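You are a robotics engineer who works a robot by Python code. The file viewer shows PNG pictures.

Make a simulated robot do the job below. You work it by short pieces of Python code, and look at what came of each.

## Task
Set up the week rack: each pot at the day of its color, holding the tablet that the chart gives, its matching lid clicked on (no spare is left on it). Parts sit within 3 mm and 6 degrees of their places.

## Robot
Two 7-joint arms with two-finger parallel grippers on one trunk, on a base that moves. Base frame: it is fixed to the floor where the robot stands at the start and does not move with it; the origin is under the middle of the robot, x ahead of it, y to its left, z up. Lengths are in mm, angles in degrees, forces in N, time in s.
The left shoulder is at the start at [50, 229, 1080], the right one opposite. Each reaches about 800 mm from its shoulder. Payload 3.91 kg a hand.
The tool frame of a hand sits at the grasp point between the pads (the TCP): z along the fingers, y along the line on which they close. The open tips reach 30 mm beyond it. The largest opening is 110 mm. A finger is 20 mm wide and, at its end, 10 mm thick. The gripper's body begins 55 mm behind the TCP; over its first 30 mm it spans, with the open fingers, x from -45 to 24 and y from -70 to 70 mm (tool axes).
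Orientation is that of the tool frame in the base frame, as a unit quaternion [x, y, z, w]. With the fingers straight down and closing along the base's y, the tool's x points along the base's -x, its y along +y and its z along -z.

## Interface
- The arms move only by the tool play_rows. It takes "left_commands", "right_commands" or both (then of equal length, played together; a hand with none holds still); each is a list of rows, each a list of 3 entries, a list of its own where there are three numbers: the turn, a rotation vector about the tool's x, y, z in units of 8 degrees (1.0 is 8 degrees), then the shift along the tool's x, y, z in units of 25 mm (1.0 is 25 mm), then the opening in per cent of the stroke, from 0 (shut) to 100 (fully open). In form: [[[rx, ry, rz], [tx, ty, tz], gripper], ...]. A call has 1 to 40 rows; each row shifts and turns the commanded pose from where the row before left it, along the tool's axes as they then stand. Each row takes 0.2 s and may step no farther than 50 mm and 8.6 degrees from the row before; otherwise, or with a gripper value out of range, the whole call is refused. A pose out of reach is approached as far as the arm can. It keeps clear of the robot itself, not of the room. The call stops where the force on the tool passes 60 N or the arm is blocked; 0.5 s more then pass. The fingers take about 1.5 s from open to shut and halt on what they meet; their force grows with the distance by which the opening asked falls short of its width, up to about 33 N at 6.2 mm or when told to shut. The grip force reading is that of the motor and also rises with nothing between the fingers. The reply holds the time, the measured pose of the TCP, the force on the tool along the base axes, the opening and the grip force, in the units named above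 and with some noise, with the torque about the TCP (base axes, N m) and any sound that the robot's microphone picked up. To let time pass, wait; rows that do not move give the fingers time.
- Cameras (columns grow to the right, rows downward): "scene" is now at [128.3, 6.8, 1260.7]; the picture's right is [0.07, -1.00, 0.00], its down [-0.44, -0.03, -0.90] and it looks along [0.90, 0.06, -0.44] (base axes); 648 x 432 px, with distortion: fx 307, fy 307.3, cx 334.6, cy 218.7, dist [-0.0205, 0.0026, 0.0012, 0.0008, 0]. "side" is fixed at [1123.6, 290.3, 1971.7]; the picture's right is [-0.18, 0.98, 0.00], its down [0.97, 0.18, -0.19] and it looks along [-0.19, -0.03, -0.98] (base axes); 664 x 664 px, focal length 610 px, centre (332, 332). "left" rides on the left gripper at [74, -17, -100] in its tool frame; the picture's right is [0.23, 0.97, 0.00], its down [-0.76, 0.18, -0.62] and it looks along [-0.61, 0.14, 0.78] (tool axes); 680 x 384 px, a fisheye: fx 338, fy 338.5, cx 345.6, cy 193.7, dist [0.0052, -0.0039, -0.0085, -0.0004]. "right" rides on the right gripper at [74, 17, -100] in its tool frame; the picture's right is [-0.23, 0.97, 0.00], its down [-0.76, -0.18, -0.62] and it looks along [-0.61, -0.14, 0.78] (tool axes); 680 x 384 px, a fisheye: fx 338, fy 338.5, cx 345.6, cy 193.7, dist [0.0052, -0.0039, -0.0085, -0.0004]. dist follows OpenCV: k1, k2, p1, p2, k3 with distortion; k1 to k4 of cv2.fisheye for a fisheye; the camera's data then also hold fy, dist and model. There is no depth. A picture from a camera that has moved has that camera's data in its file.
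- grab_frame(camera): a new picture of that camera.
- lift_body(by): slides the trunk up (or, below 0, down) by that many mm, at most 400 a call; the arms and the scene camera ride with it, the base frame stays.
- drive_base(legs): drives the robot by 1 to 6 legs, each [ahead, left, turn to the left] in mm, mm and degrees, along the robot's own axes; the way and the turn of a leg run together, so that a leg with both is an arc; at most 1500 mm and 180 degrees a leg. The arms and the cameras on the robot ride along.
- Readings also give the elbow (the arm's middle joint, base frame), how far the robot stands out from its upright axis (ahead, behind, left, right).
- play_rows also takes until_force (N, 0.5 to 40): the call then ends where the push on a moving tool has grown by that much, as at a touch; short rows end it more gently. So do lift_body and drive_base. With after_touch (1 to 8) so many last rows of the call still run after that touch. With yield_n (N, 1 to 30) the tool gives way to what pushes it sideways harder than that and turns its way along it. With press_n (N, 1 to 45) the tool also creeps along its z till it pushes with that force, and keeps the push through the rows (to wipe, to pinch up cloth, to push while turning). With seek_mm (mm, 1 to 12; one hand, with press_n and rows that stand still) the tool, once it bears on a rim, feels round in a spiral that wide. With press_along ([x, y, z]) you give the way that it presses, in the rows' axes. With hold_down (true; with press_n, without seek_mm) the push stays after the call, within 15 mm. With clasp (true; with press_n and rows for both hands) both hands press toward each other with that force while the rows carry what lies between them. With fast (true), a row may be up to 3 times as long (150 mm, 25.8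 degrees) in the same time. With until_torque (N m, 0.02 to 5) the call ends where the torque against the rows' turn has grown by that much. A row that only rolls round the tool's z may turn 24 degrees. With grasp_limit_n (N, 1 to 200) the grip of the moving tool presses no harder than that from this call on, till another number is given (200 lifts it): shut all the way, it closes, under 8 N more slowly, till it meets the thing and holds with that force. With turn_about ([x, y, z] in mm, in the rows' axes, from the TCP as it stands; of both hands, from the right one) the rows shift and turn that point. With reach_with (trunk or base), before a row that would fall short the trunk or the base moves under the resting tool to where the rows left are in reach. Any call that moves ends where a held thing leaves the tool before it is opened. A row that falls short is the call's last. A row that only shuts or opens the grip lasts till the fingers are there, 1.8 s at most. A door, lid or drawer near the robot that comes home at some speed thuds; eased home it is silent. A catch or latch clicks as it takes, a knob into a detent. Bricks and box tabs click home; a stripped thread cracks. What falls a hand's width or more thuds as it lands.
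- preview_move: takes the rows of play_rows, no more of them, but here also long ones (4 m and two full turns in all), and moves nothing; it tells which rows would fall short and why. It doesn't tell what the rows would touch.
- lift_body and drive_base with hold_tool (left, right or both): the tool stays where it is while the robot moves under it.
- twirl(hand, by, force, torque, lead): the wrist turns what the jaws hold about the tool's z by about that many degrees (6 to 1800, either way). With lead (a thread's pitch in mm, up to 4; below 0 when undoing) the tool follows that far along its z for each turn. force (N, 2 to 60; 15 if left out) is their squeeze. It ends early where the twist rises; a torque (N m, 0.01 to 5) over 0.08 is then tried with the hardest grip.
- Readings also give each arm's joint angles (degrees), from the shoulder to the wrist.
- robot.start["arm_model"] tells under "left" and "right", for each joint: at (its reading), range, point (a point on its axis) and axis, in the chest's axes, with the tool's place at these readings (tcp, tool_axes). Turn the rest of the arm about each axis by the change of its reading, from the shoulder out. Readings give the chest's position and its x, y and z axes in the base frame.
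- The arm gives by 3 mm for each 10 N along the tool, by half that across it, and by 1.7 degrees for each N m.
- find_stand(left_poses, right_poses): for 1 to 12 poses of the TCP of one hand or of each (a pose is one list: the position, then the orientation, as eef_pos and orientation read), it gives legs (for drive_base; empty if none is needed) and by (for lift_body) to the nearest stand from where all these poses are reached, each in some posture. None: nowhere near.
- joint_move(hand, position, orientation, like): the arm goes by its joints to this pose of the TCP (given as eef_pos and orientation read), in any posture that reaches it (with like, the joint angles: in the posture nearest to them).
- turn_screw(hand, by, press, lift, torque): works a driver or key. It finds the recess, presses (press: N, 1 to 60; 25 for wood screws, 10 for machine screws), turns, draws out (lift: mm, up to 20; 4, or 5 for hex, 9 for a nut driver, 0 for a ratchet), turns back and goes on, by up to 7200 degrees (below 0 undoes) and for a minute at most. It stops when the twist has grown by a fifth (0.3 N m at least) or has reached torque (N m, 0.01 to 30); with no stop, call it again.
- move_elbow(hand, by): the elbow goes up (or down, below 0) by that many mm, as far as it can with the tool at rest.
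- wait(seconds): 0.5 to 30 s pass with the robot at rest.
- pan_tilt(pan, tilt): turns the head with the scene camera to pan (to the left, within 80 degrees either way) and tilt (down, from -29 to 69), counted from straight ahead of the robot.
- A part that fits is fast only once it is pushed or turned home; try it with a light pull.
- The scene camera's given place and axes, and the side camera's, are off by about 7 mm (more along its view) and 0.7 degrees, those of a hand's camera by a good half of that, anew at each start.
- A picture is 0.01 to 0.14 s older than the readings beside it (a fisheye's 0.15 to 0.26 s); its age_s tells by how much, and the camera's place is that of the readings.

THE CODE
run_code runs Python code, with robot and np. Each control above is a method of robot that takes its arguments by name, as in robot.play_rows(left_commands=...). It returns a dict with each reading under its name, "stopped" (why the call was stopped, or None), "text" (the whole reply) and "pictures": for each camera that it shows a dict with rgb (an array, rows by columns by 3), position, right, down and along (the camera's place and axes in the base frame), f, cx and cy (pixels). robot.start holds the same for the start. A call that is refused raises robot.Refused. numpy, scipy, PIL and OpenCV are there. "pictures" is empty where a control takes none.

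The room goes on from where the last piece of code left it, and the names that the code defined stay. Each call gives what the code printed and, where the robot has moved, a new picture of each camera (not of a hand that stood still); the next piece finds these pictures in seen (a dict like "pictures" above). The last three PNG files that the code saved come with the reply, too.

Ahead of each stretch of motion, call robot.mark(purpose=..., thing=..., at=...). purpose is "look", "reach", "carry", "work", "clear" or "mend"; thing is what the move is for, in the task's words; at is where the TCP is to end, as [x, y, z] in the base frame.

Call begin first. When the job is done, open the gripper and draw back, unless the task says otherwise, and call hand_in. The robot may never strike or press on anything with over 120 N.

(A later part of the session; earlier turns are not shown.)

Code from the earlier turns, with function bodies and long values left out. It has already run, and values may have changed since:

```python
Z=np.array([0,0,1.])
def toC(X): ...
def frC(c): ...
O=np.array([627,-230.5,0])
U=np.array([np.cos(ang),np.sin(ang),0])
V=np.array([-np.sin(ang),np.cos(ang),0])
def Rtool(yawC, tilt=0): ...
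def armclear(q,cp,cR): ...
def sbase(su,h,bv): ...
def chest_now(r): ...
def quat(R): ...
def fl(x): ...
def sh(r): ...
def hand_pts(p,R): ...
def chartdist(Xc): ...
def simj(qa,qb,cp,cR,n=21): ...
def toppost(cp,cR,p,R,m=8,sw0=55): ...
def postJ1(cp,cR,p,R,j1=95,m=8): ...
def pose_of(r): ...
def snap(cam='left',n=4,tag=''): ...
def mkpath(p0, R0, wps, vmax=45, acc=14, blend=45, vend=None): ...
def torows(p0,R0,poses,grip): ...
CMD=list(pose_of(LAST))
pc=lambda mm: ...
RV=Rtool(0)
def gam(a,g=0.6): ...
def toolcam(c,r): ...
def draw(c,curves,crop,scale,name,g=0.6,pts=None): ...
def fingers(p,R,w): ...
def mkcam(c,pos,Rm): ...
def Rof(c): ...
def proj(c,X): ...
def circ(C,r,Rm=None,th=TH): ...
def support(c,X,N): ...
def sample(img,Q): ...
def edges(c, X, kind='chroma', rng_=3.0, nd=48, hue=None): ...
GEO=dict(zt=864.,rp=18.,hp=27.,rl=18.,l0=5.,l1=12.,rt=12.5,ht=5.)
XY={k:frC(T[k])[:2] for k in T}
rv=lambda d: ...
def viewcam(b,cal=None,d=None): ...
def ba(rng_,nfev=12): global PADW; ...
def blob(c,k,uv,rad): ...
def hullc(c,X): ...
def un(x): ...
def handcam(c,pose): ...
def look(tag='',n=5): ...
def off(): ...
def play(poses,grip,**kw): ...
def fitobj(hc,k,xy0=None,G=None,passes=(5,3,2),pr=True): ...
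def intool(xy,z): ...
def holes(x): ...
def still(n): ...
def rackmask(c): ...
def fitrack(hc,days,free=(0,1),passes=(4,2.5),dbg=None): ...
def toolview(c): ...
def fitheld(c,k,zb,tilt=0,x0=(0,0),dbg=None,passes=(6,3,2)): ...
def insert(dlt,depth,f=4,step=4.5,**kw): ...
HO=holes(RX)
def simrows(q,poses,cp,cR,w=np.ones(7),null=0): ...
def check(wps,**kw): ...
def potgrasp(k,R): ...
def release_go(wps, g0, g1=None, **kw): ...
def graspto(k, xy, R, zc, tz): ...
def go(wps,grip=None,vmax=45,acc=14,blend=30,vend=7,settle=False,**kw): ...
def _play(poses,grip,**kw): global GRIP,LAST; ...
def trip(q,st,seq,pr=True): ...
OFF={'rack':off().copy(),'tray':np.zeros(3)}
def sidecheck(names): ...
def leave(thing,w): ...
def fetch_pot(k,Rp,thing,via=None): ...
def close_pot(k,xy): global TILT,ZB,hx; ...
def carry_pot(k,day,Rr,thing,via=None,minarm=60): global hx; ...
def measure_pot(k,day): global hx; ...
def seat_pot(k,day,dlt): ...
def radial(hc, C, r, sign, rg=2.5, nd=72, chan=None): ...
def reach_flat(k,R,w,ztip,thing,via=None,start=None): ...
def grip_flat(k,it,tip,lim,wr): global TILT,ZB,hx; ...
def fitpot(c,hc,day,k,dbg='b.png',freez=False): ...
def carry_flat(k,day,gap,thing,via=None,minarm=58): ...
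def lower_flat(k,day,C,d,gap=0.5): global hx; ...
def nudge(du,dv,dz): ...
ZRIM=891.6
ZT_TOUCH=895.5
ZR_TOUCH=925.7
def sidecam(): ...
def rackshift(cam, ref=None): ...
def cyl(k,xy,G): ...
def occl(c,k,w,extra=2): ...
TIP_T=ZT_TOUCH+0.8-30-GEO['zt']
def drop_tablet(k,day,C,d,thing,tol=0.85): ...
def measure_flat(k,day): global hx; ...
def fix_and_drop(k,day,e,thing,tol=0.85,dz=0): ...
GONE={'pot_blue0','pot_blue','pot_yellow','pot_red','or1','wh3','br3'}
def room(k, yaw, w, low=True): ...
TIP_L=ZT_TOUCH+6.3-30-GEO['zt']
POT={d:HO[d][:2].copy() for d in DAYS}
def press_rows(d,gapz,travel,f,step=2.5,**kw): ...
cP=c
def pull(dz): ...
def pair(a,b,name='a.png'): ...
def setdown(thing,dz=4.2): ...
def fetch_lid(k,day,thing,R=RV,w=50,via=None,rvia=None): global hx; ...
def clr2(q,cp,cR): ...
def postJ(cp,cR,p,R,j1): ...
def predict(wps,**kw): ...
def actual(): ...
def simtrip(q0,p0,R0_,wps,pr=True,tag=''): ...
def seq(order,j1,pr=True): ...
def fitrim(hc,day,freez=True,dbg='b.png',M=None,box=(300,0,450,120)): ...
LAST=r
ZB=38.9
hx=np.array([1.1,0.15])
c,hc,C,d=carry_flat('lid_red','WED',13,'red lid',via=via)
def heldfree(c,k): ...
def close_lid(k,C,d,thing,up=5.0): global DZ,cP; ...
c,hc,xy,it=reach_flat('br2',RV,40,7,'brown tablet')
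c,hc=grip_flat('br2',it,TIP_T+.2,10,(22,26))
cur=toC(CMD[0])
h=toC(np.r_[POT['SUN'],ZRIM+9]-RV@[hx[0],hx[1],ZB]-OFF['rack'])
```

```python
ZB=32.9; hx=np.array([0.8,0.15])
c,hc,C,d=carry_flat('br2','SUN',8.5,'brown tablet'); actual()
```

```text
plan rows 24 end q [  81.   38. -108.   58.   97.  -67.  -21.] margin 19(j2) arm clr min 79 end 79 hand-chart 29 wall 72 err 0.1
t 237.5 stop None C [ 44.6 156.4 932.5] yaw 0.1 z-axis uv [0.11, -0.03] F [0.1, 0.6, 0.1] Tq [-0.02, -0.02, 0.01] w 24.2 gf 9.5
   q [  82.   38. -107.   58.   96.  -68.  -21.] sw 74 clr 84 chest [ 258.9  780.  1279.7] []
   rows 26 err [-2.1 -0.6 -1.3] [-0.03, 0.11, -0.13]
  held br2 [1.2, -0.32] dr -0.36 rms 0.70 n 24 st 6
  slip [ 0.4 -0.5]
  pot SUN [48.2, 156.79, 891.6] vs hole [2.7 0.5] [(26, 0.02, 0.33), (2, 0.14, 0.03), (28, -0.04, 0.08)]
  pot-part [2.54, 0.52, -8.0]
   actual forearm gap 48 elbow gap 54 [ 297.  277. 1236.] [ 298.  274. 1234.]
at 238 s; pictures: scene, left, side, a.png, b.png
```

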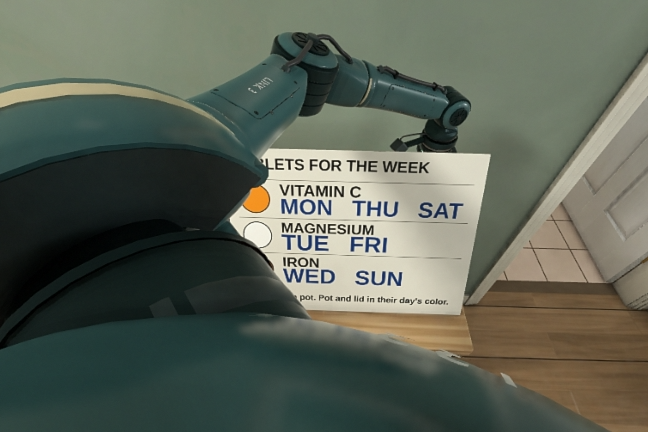

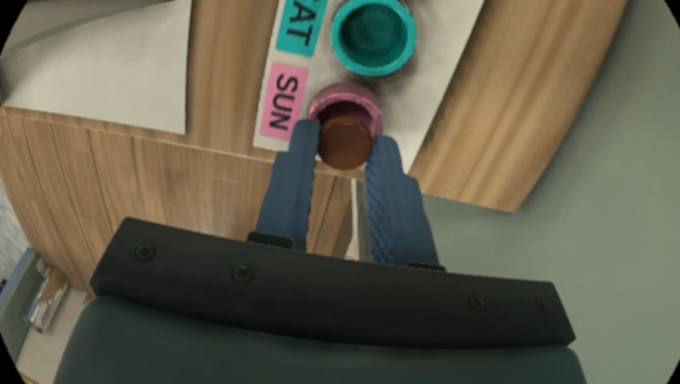

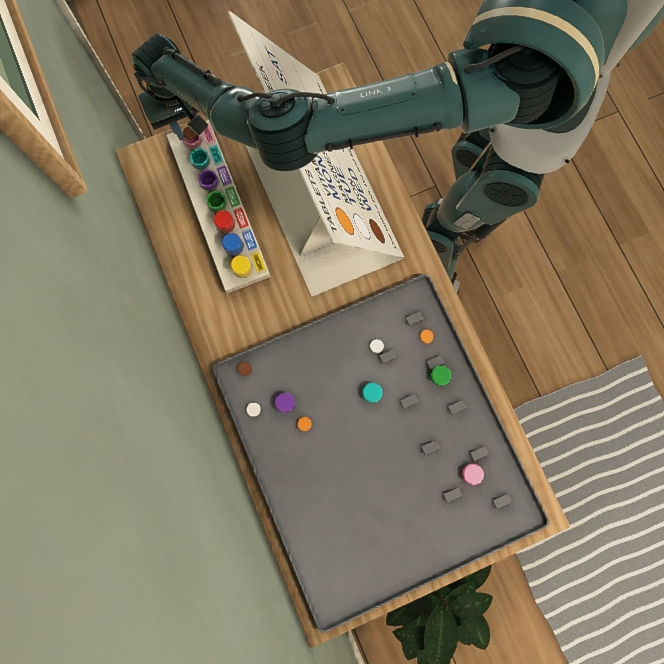

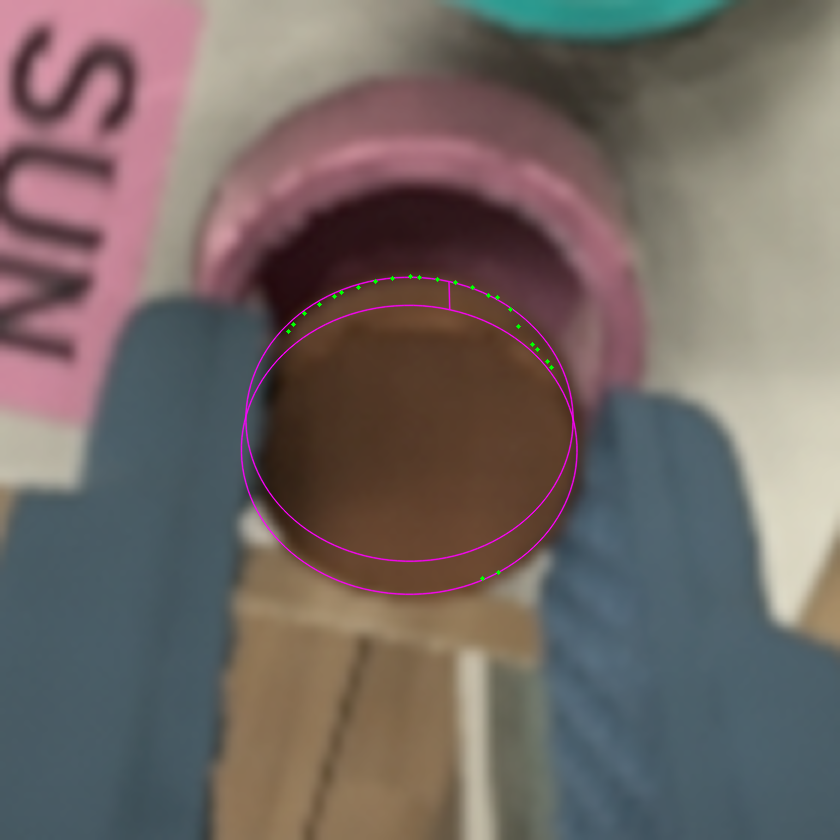

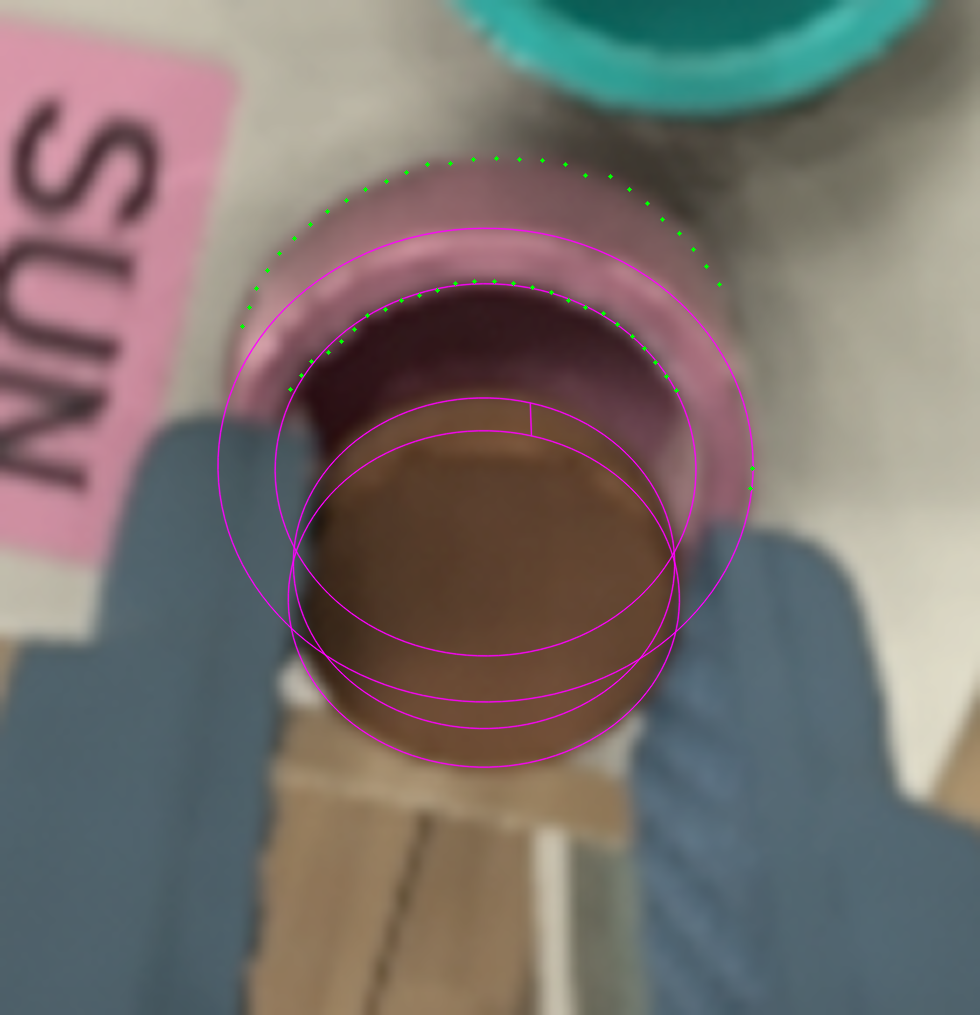

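```python
for fz in (False,True): fitrim(hc,'SAT',fz,dbg='b.png')
Cf=fitpot(c,hc,'SUN','br2',dbg=None,freez=True)
print(toC(CMD[0]))
```

```text
rim SAT [93.67, 155.26, 891.6] vs hole [1.1 0.7] [(62, 0.01, 0.65), (44, 0.23, 0.23)]
  rim SAT [93.39, 155.05, 890.49] vs hole [0.9 0.5] [(60, -0.13, 0.52), (44, 0.01, 0.15)]
  pot SUN [48.07, 156.75, 891.28] vs hole [2.6 0.5] [(26, 0.01, 0.33), (2, 0.09, 0.04), (28, -0.05, 0.08)]
[ 46.7 157.  933.8]
at 238 s; pictures: b.png
```

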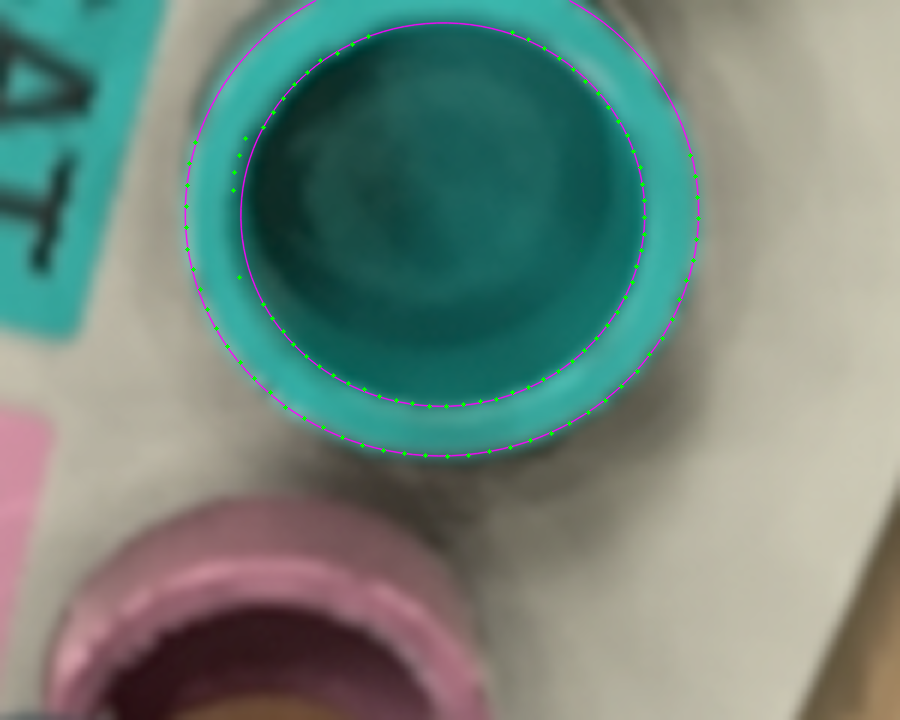

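```python
d=2.1*U+0.2*V-8.5*Z
ok,e2=drop_tablet('br2','SUN',C,d,'brown tablet'); actual()
```

```text
t 238.6 stop None C [ 48.  157.  927.5] yaw 0.1 z-axis uv [0.03, 0.11] F [1.1, 0.6, 0.2] Tq [0.04, 0.01, 0.0] w 24.2 gf 9.5
   q [  81.   38. -107.   58.   96.  -67.  -21.] sw 73 clr 80 chest [ 258.8  779.9 1279.7] []
   rows 5 err [-0.9 -0.2 -0.2] [0.11, 0.03, -0.13]
   >> ['left_mean force: [-0.51, -0.32, -0.2]']
  by reading [-0.77, -0.09, -3.0]
  pot SUN [48.66, 156.22, 891.6] vs hole [ 3.2 -0.1] [(21, -0.01, 0.36), (1, -1.2, 0.0), (29, -0.01, 0.07)]
  by picture [-0.31, -0.67, -3.0]
t 239.2 stop None C [ 47.9 157.1 927.5] yaw 0.1 z-axis uv [0.03, 0.11] F [-0.6, 0.2, 0.3] Tq [0.0, -0.01, -0.01] w 40.0 gf 0.1
   q [  81.   38. -107.   58.   96.  -67.  -21.] sw 73 clr 80 chest [ 258.9  780.  1279.7] []
   rows 1 err [-0.9 -0.1 -0.2] [0.11, 0.03, -0.13]
   >> ['left_mean force: [-0.12, -0.15, -0.33]']
   actual forearm gap 44 elbow gap 50 [ 298.  277. 1233.] [ 297.  277. 1231.]
at 239 s; pictures: scene, left, side, b.png, c.png
```

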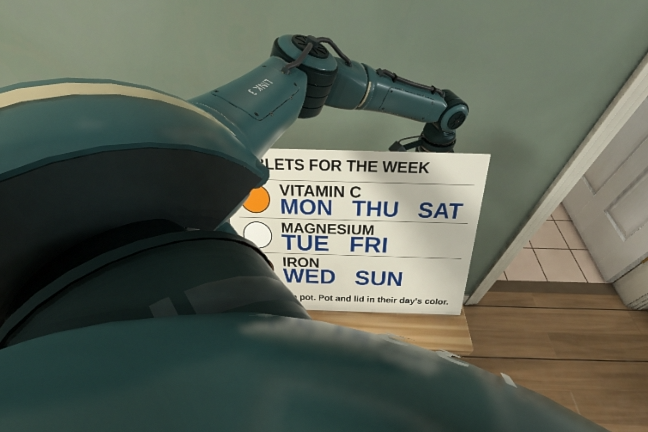

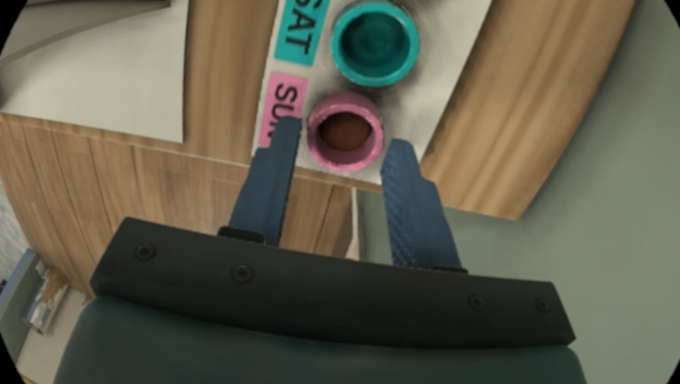

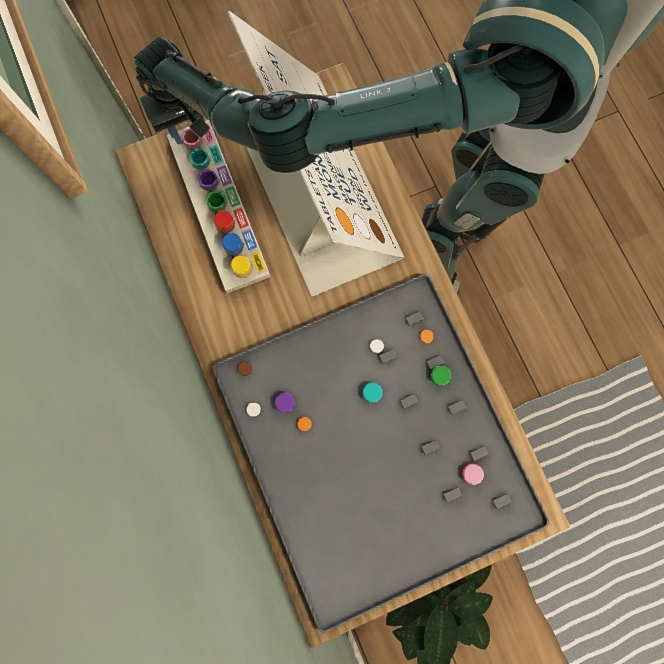

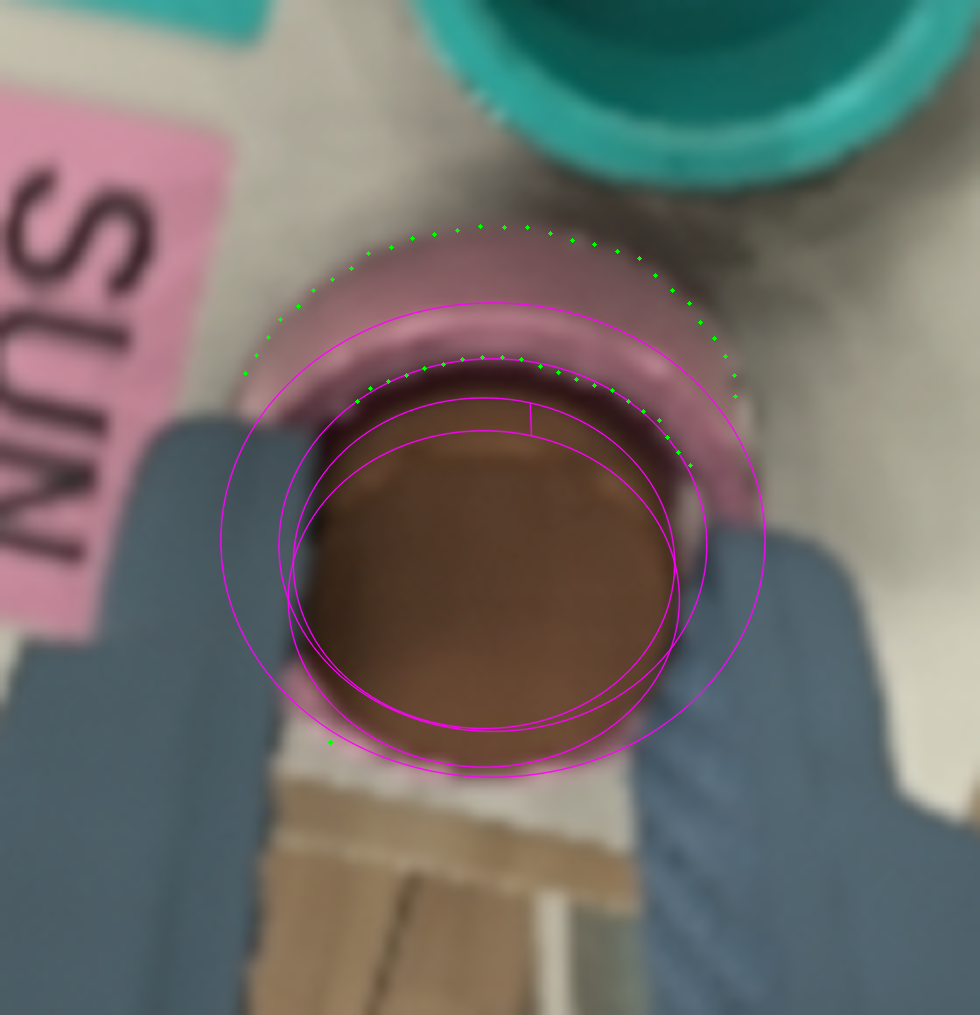

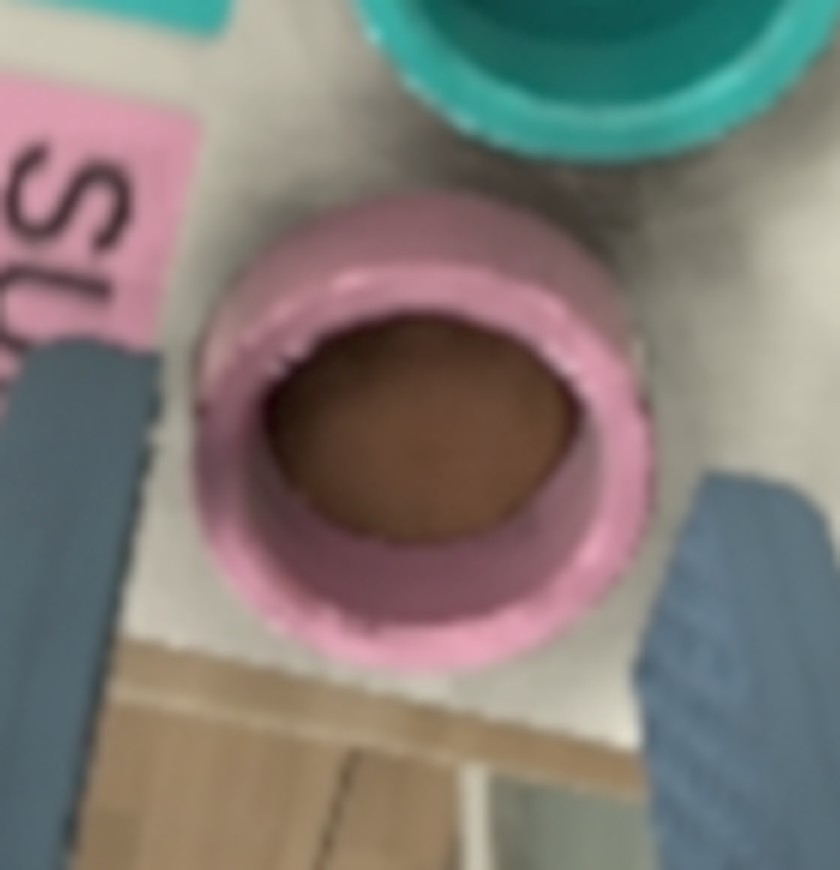

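```python
c,hc=look('SUN open')
Cs=fitrim(hc,'SAT',True,dbg=None); Cp=fitrim(hc,'SUN',True,dbg='b.png',box=(280,70,420,200)); fitrim(hc,'SUN',False,dbg=None)
POT['SUN']=HO['SUN'][:2]+(1.5*U+0.3*V)[:2]
Rm=Rtool(-42,0); print(room('lid_pink',-42,48))
g=toC(np.r_[XY['lid_pink'],GEO['zt']+12.5+30]-OFF['tray']); cur=toC(CMD[0])
kk=predict([([cur[0],cur[1],966],RV),([455,150,970],RV),([560,195,968],Rtool(-10,0)),([g[0],g[1],952],Rm),(g,Rm)],blend=30,vend=7)
print(np.round(kk['q'][-6:]))
ps=mkpath(CMD[0],CMD[1],[(frC(w[0]),w[1]) for w in [([cur[0],cur[1],966],RV),([455,150,970],RV),([560,195,968],Rtool(-10,0)),([g[0],g[1],952],Rm),(g,Rm)]],45,14,30,7)
print(robot.preview_move(left_commands=torows(CMD[0],CMD[1],ps,pc(48)))['text'])
```

```text
rim SAT [94.15, 155.07, 891.76] vs hole [1.6 0.5] [(69, -0.12, 0.51), (44, 0.03, 0.28)]
  rim SUN [48.3, 156.45, 891.67] vs hole [2.8 0.2] [(63, -0.02, 0.56), (44, -0.05, 0.22)]
  rim SUN [48.27, 156.43, 891.6] vs hole [2.8 0.1] [(61, 0.03, 0.44), (44, -0.07, 0.21)]
rib7:20
  plan rows 25 end q [  99.  145. -122.   62.   96.  -63. -166.] margin 1(j2) arm clr min 89 end 330 hand-chart 32 wall 73 err 0.1
   forearm gap min 53 end 294 | elbow gap min 58 end 354 | elbow end [ 679.  588. 1231.]
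[[  89.  145. -116.   79.   96.  -64. -145.]
 [  91.  146. -116.   73.   97.  -65. -155.]
 [  93.  146. -117.   68.   98.  -65. -163.]
 [  96.  146. -120.   65.   97.  -64. -165.]
 [  98.  145. -122.   63.   97.  -63. -165.]
 [  99.  145. -122.   62.   96.  -63. -166.]]
every row is in reach
at 239 s; pictures: scene, side, b.png
```

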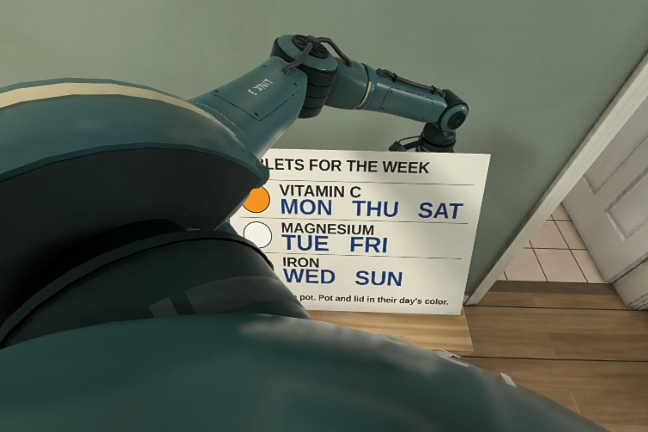

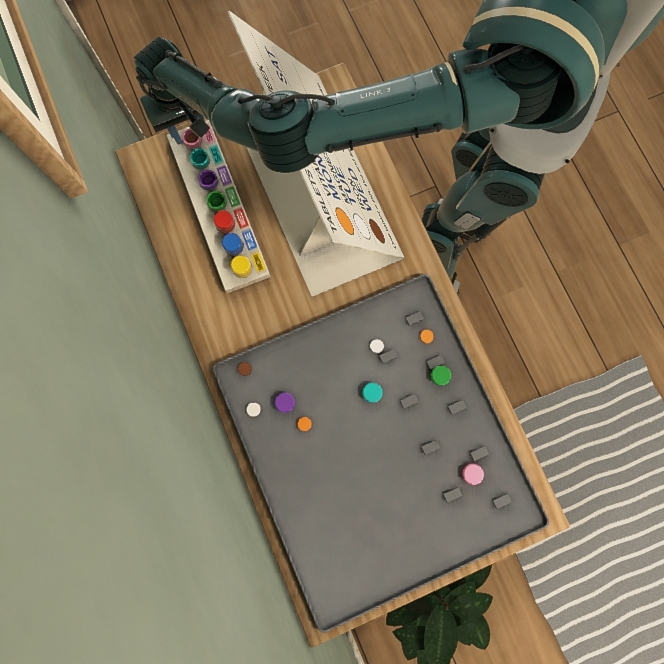

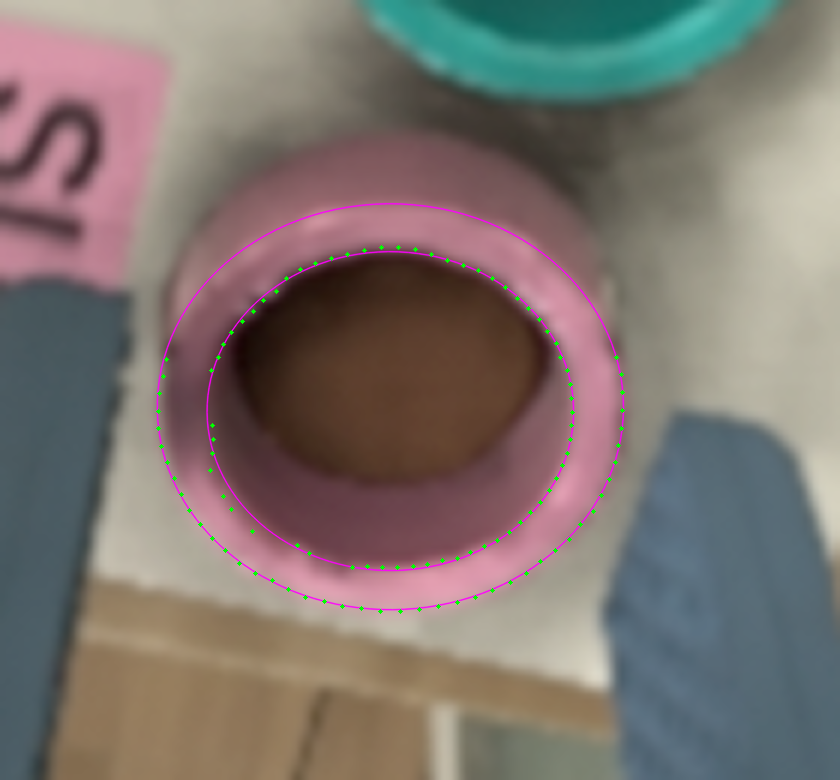

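```python
POT['SUN']=HO['SUN'][:2]+(2.5*U+0.2*V)[:2]
Rm=Rtool(-32,0); print(room('lid_pink',-32,48))
OFF['tray']=-1.8*U+0.8*V+1.0*Z
c,hc,xy,it=reach_flat('lid_pink',Rm,48,12.5,'pink lid',via=[([700,235,968],Rtool(-12,0))]); actual()
assert abs(it[0])<5 and abs(it[1])<4.5 and LAST['left_ft_force'][2]<3
c,hc=grip_flat('lid_pink',it,TIP_L+.2,28,(33,36.5)); hx[1]=0.15; GONE.add('lid_pink')
cur=toC(CMD[0]); h=toC(np.r_[POT['SUN'],ZRIM+13]-RV@[hx[0],hx[1],ZB]-OFF['rack']); via=[([cur[0],cur[1],957],CMD[1]),([700,235,968],Rtool(-12,0))]
kk=predict(via+[([455,149,968],RV),([h[0],h[1],966],RV),(h,RV),(h-[0,0,18],RV)],blend=28,vend=7)
```

```text
rib7:16
  plan rows 25 end q [  99.  145. -122.   62.   96.  -63. -156.] margin 1(j2) arm clr min 89 end 330 hand-chart 32 wall 73 err 0.1
t 244.8 stop None C [842.1 375.7 904.5] yaw -31.6 z-axis uv [-0.28, -0.23] F [0.4, 0.5, 0.3] Tq [0.01, 0.0, 0.0] w 48.0 gf 0.1
   q [  98.  145. -123.   62.   98.  -62. -155.] sw 68 clr 329 chest [ 258.2  778.4 1279.6] []
   rows 27 err [-1.8  0.4 -0.2] [-0.34, -0.12, -0.36]
  fit lid_pink [841.4 375.5] moved [-0.6 -0.6] n 45 rms 0.63 dr 0.24 st 7
  in tool [-0.4  0.3 41.3]
   actual forearm gap 293 elbow gap 356 [ 679.  588. 1234.] [ 680.  591. 1232.]
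t 246.0 stop None C [841.5 376.2 900.2] yaw -31.6 z-axis uv [-0.28, -0.23] F [-0.1, 1.0, -0.4] Tq [0.04, 0.01, -0.04] w 34.1 gf 25.7
   q [  99.  145. -124.   62.   98.  -61. -155.] sw 68 clr 329 chest [ 258.2  778.4 1279.6] []
   rows 3 err [-1.9  0.9 -2. ] [-0.34, -0.12, -0.36]
  held lid_pink [0.62, 0.29] dr 0.30 rms 0.26 n 38 st 10
  ZB 37.0
  plan rows 25 end q [  79.   39. -104.   59.   94.  -68.  -21.] margin 1(j2) arm clr min 78 end 78 hand-chart 29 wall 72 err 0.1
   forearm gap min 42 end 42 | elbow gap min 46 end 46 | elbow end [ 302.  275. 1227.]
at 246 s; pictures: scene, left, side, a.png
```

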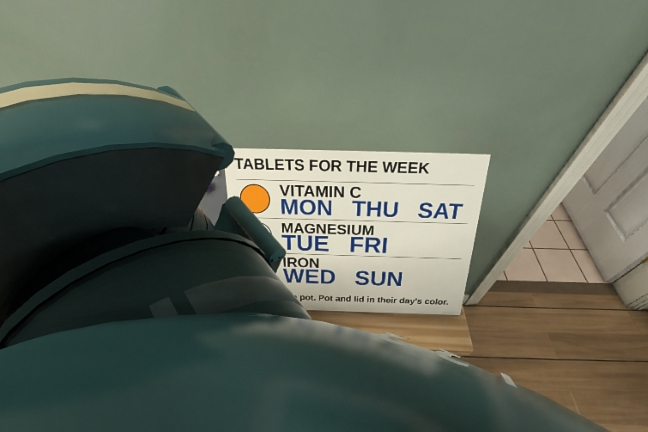

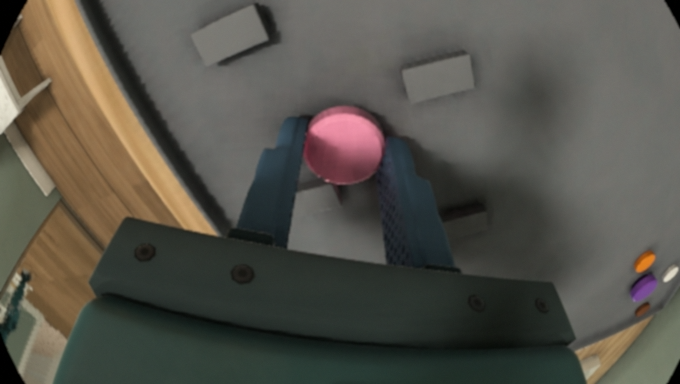

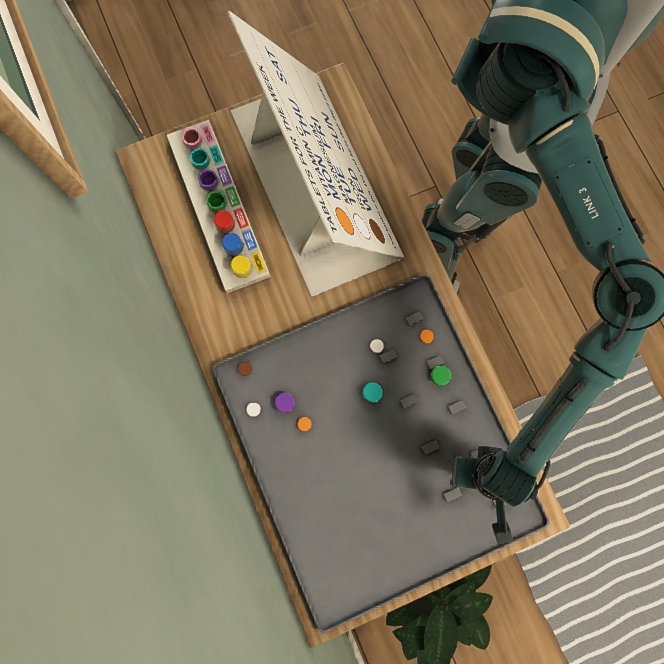

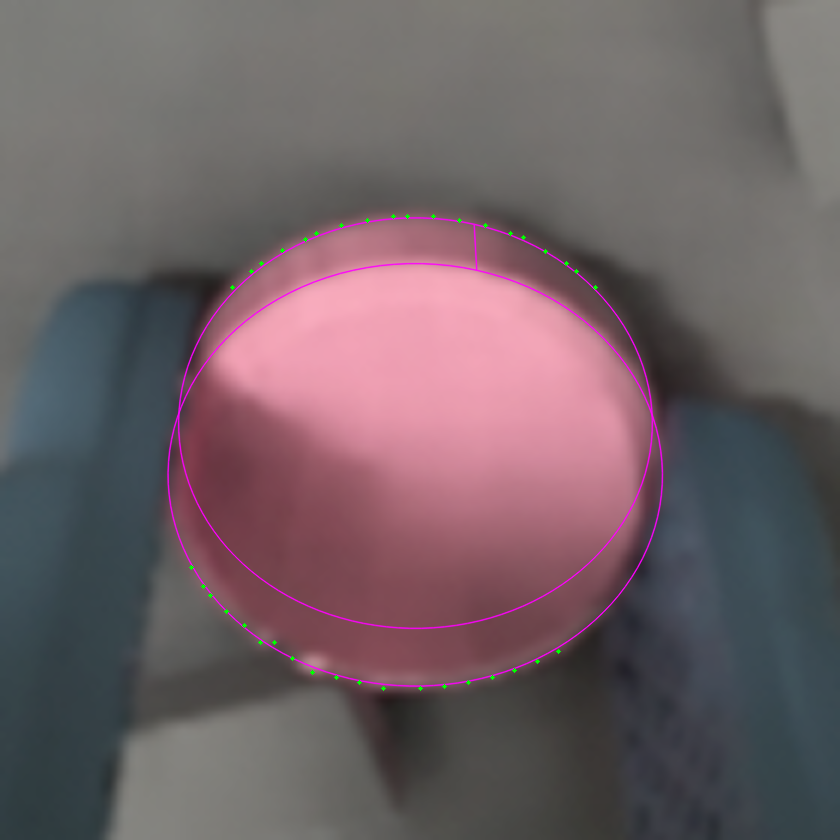

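```python
ZB=37.7; hx=np.array([0.27,0.15])
c,hc,C,d=carry_flat('lid_pink','SUN',13,'pink lid',via=via); actual()
fitrim(hc,'SAT',True,dbg=None); fitrim(hc,'SAT',False,dbg=None)
```

```text
plan rows 25 end q [  79.   39. -104.   59.   94.  -68.  -21.] margin 1(j2) arm clr min 78 end 78 hand-chart 29 wall 72 err 0.1
t 251.5 stop None C [ 48.  157.4 943.7] yaw 0.1 z-axis uv [-0.14, -0.08] F [1.2, 0.7, 0.8] Tq [0.02, 0.0, 0.01] w 34.0 gf 26.2
   q [ 78.  40. -97.  60.  89. -73. -20.] sw 82 clr 82 chest [ 258.2  778.4 1279.3] []
   rows 27 err [-1.9  0.2  0.1] [-0.08, -0.14, -0.13]
  held lid_pink [0.23, 0.47] dr -0.56 rms 0.64 n 37 st 5
  slip [-0.   0.3]
  pot SUN [47.17, 157.45, 891.6] vs hole [1.7 1.2] [(18, 0.02, 0.28), (30, -0.1, 0.07)]
  pot-part [-1.0, 0.24, -14.4]
   actual forearm gap 46 elbow gap 44 [ 308.  274. 1223.] [ 307.  275. 1224.]
  rim SAT [92.97, 156.14, 891.69] vs hole [0.4 1.6] [(71, -0.18, 0.54), (44, 0.06, 0.24)]
  rim SAT [92.94, 156.13, 891.6] vs hole [0.4 1.6] [(71, -0.22, 0.53), (44, 0.04, 0.24)]
at 252 s; pictures: scene, left, side, a.png, b.png
```

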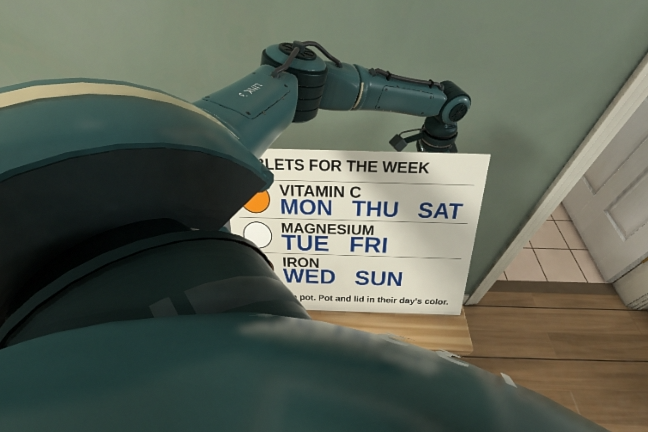

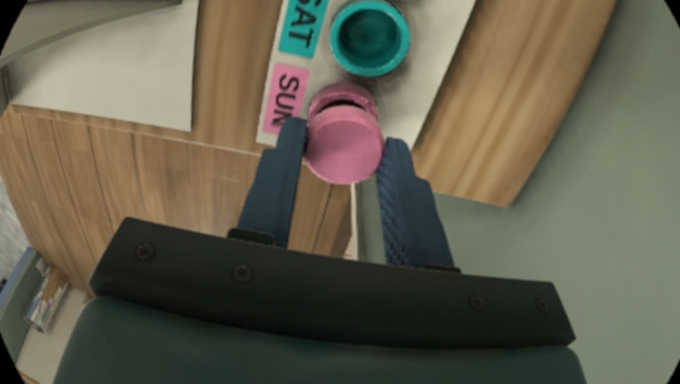

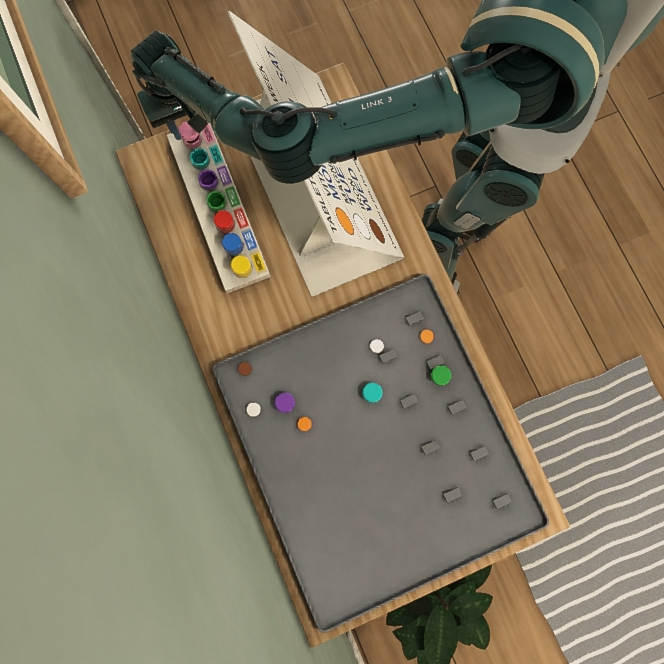

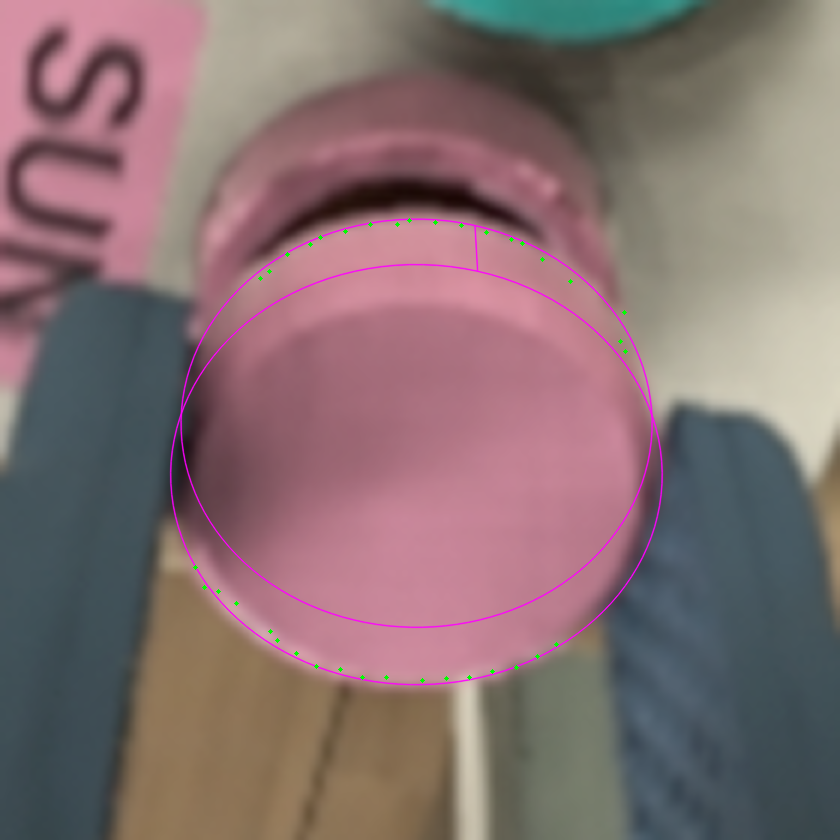

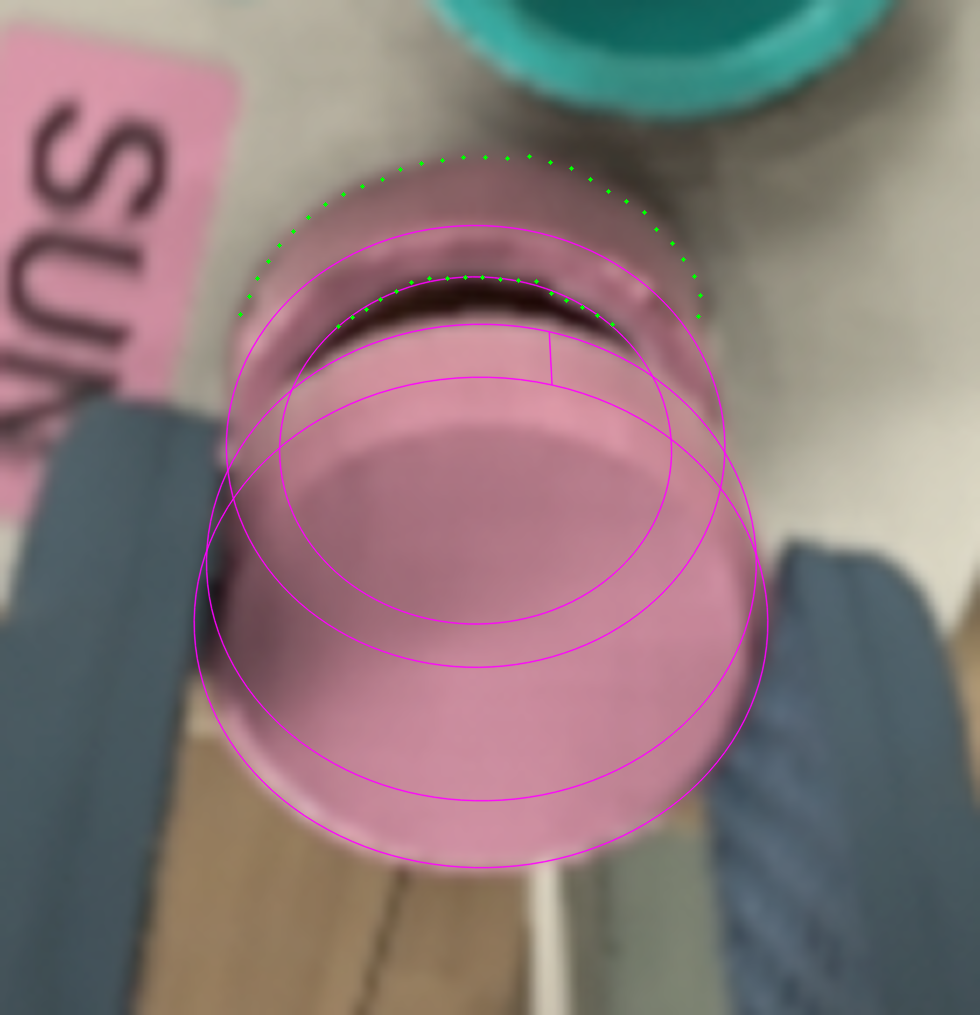

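```python
ok=close_lid('lid_pink',C,-1.0*U-0.2*V,'pink lid'); actual()
```

```text
t 253.5 stop None C [ 46.  156.  925.6] yaw 0.1 z-axis uv [-0.18, -0.19] F [1.5, 0.8, 11.2] Tq [0.04, -0.08, -0.01] w 34.0 gf 25.6
   q [ 75.  38. -96.  57.  88. -71. -21.] sw 82 clr 71 chest [ 259.3  780.4 1281.6] [('heard', 'snap')]
   rows 8 err [-2.9 -1.   5.4] [-0.19, -0.18, -0.13]
   >> ['heard: snap']
  sunk 5.5
t 254.3 stop None C [ 46.6 156.8 931.1] yaw 0.1 z-axis uv [-0.11, 0.03] F [0.3, 0.4, -0.8] Tq [-0.03, 0.01, 0.03] w 34.0 gf 25.6
   q [ 76.  39. -96.  58.  88. -72. -21.] sw 82 clr 74 chest [ 260.3  778.1 1280.1] []
   rows 4 err [-2.3 -0.2  0.1] [0.03, -0.11, -0.13]
  raised 5.5
   actual forearm gap 38 elbow gap 37 [ 306.  277. 1216.] [ 307.  275. 1214.]
at 254 s; pictures: scene, left, side, a.png
```

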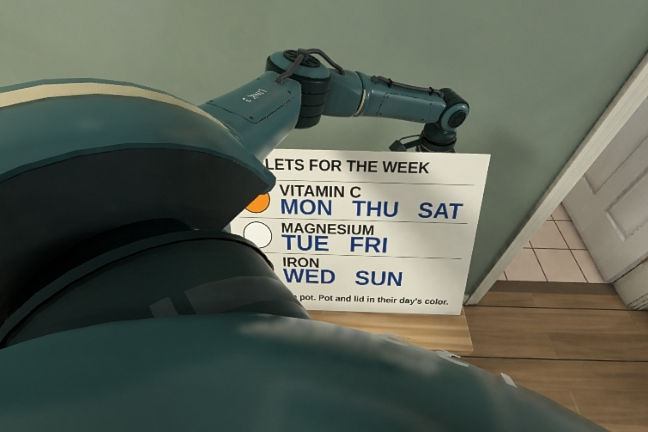

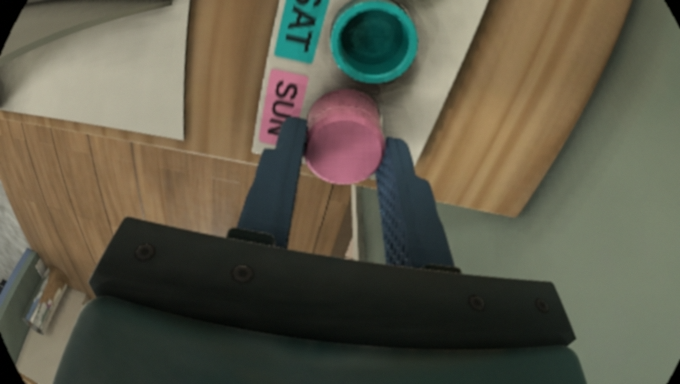

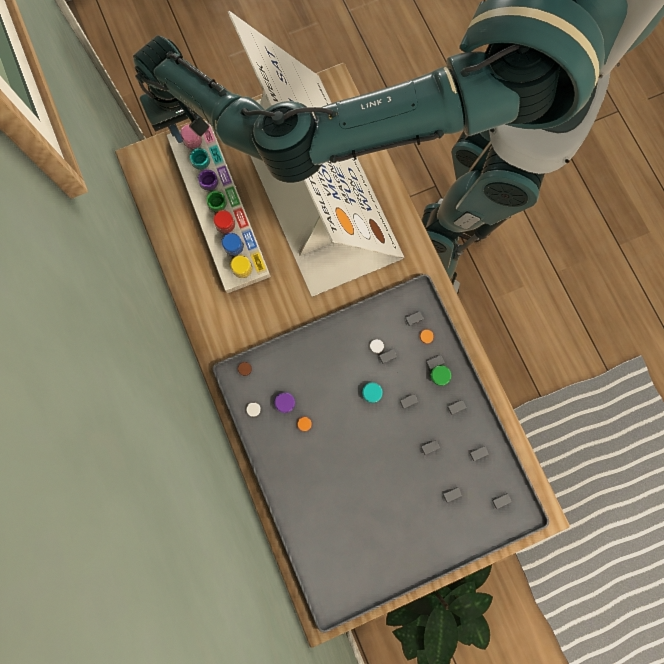

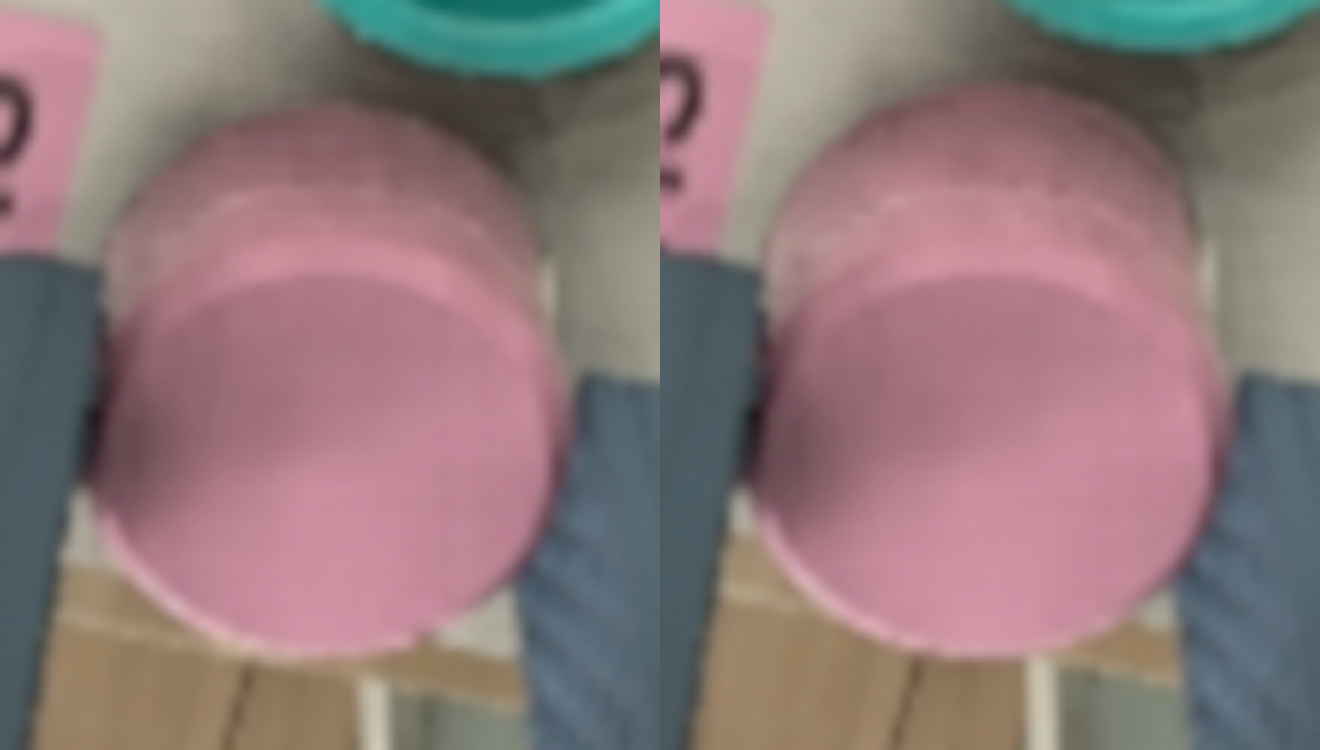

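```python
r=setdown('pink lid',4.8)
c,hc=look('pink done'); draw(hc,[],(290,60,420,200),6,'b.png',g=.7)
OFF['tray']=-2.0*U+0.2*V+0.3*Z
c,hc,xy,it=reach_flat('or2',RV,40,7,'orange tablet'); actual()
```

```text
t 255.4 stop None C [ 47.2 156.3 925.7] yaw 0.1 z-axis uv [0.0, 0.0] F [0.2, -1.2, 0.4] Tq [0.03, 0.0, 0.02] w 48.0 gf 0.1
   q [ 75.  38. -96.  57.  88. -71. -21.] sw 82 clr 71 chest [ 260.3  778.1 1280.1] []
   rows 3 err [-1.6 -0.7 -0.5] [0.0, 0.0, -0.13]
  plan rows 19 end q [  81.  101. -130.   61.  120.  -50.  -93.] margin 17(j3) arm clr min 79 end 207 hand-chart 32 wall 60 err 0.1
t 259.7 stop None C [640.7 138.3 899.4] yaw 0.1 z-axis uv [-0.14, -0.08] F [-0.1, 0.1, -0.1] Tq [0.02, -0.01, 0.03] w 40.0 gf 0.1
   q [  79.  102. -128.   62.  120.  -50.  -93.] sw 45 clr 207 chest [ 259.7  778.4 1278. ] []
   rows 21 err [-1.4  0.7 -0.5] [-0.08, -0.14, -0.13]
  fit or2 [640.4 137.2] moved [ 0.2 -0.7] n 48 rms 0.45 dr 0.05 st 29
  in tool [-0.3  1.1 36.2]
   actual forearm gap 171 elbow gap 204 [ 612.  374. 1274.] [ 611.  375. 1273.]
at 260 s; pictures: scene, left, side, b.png, a.png
```

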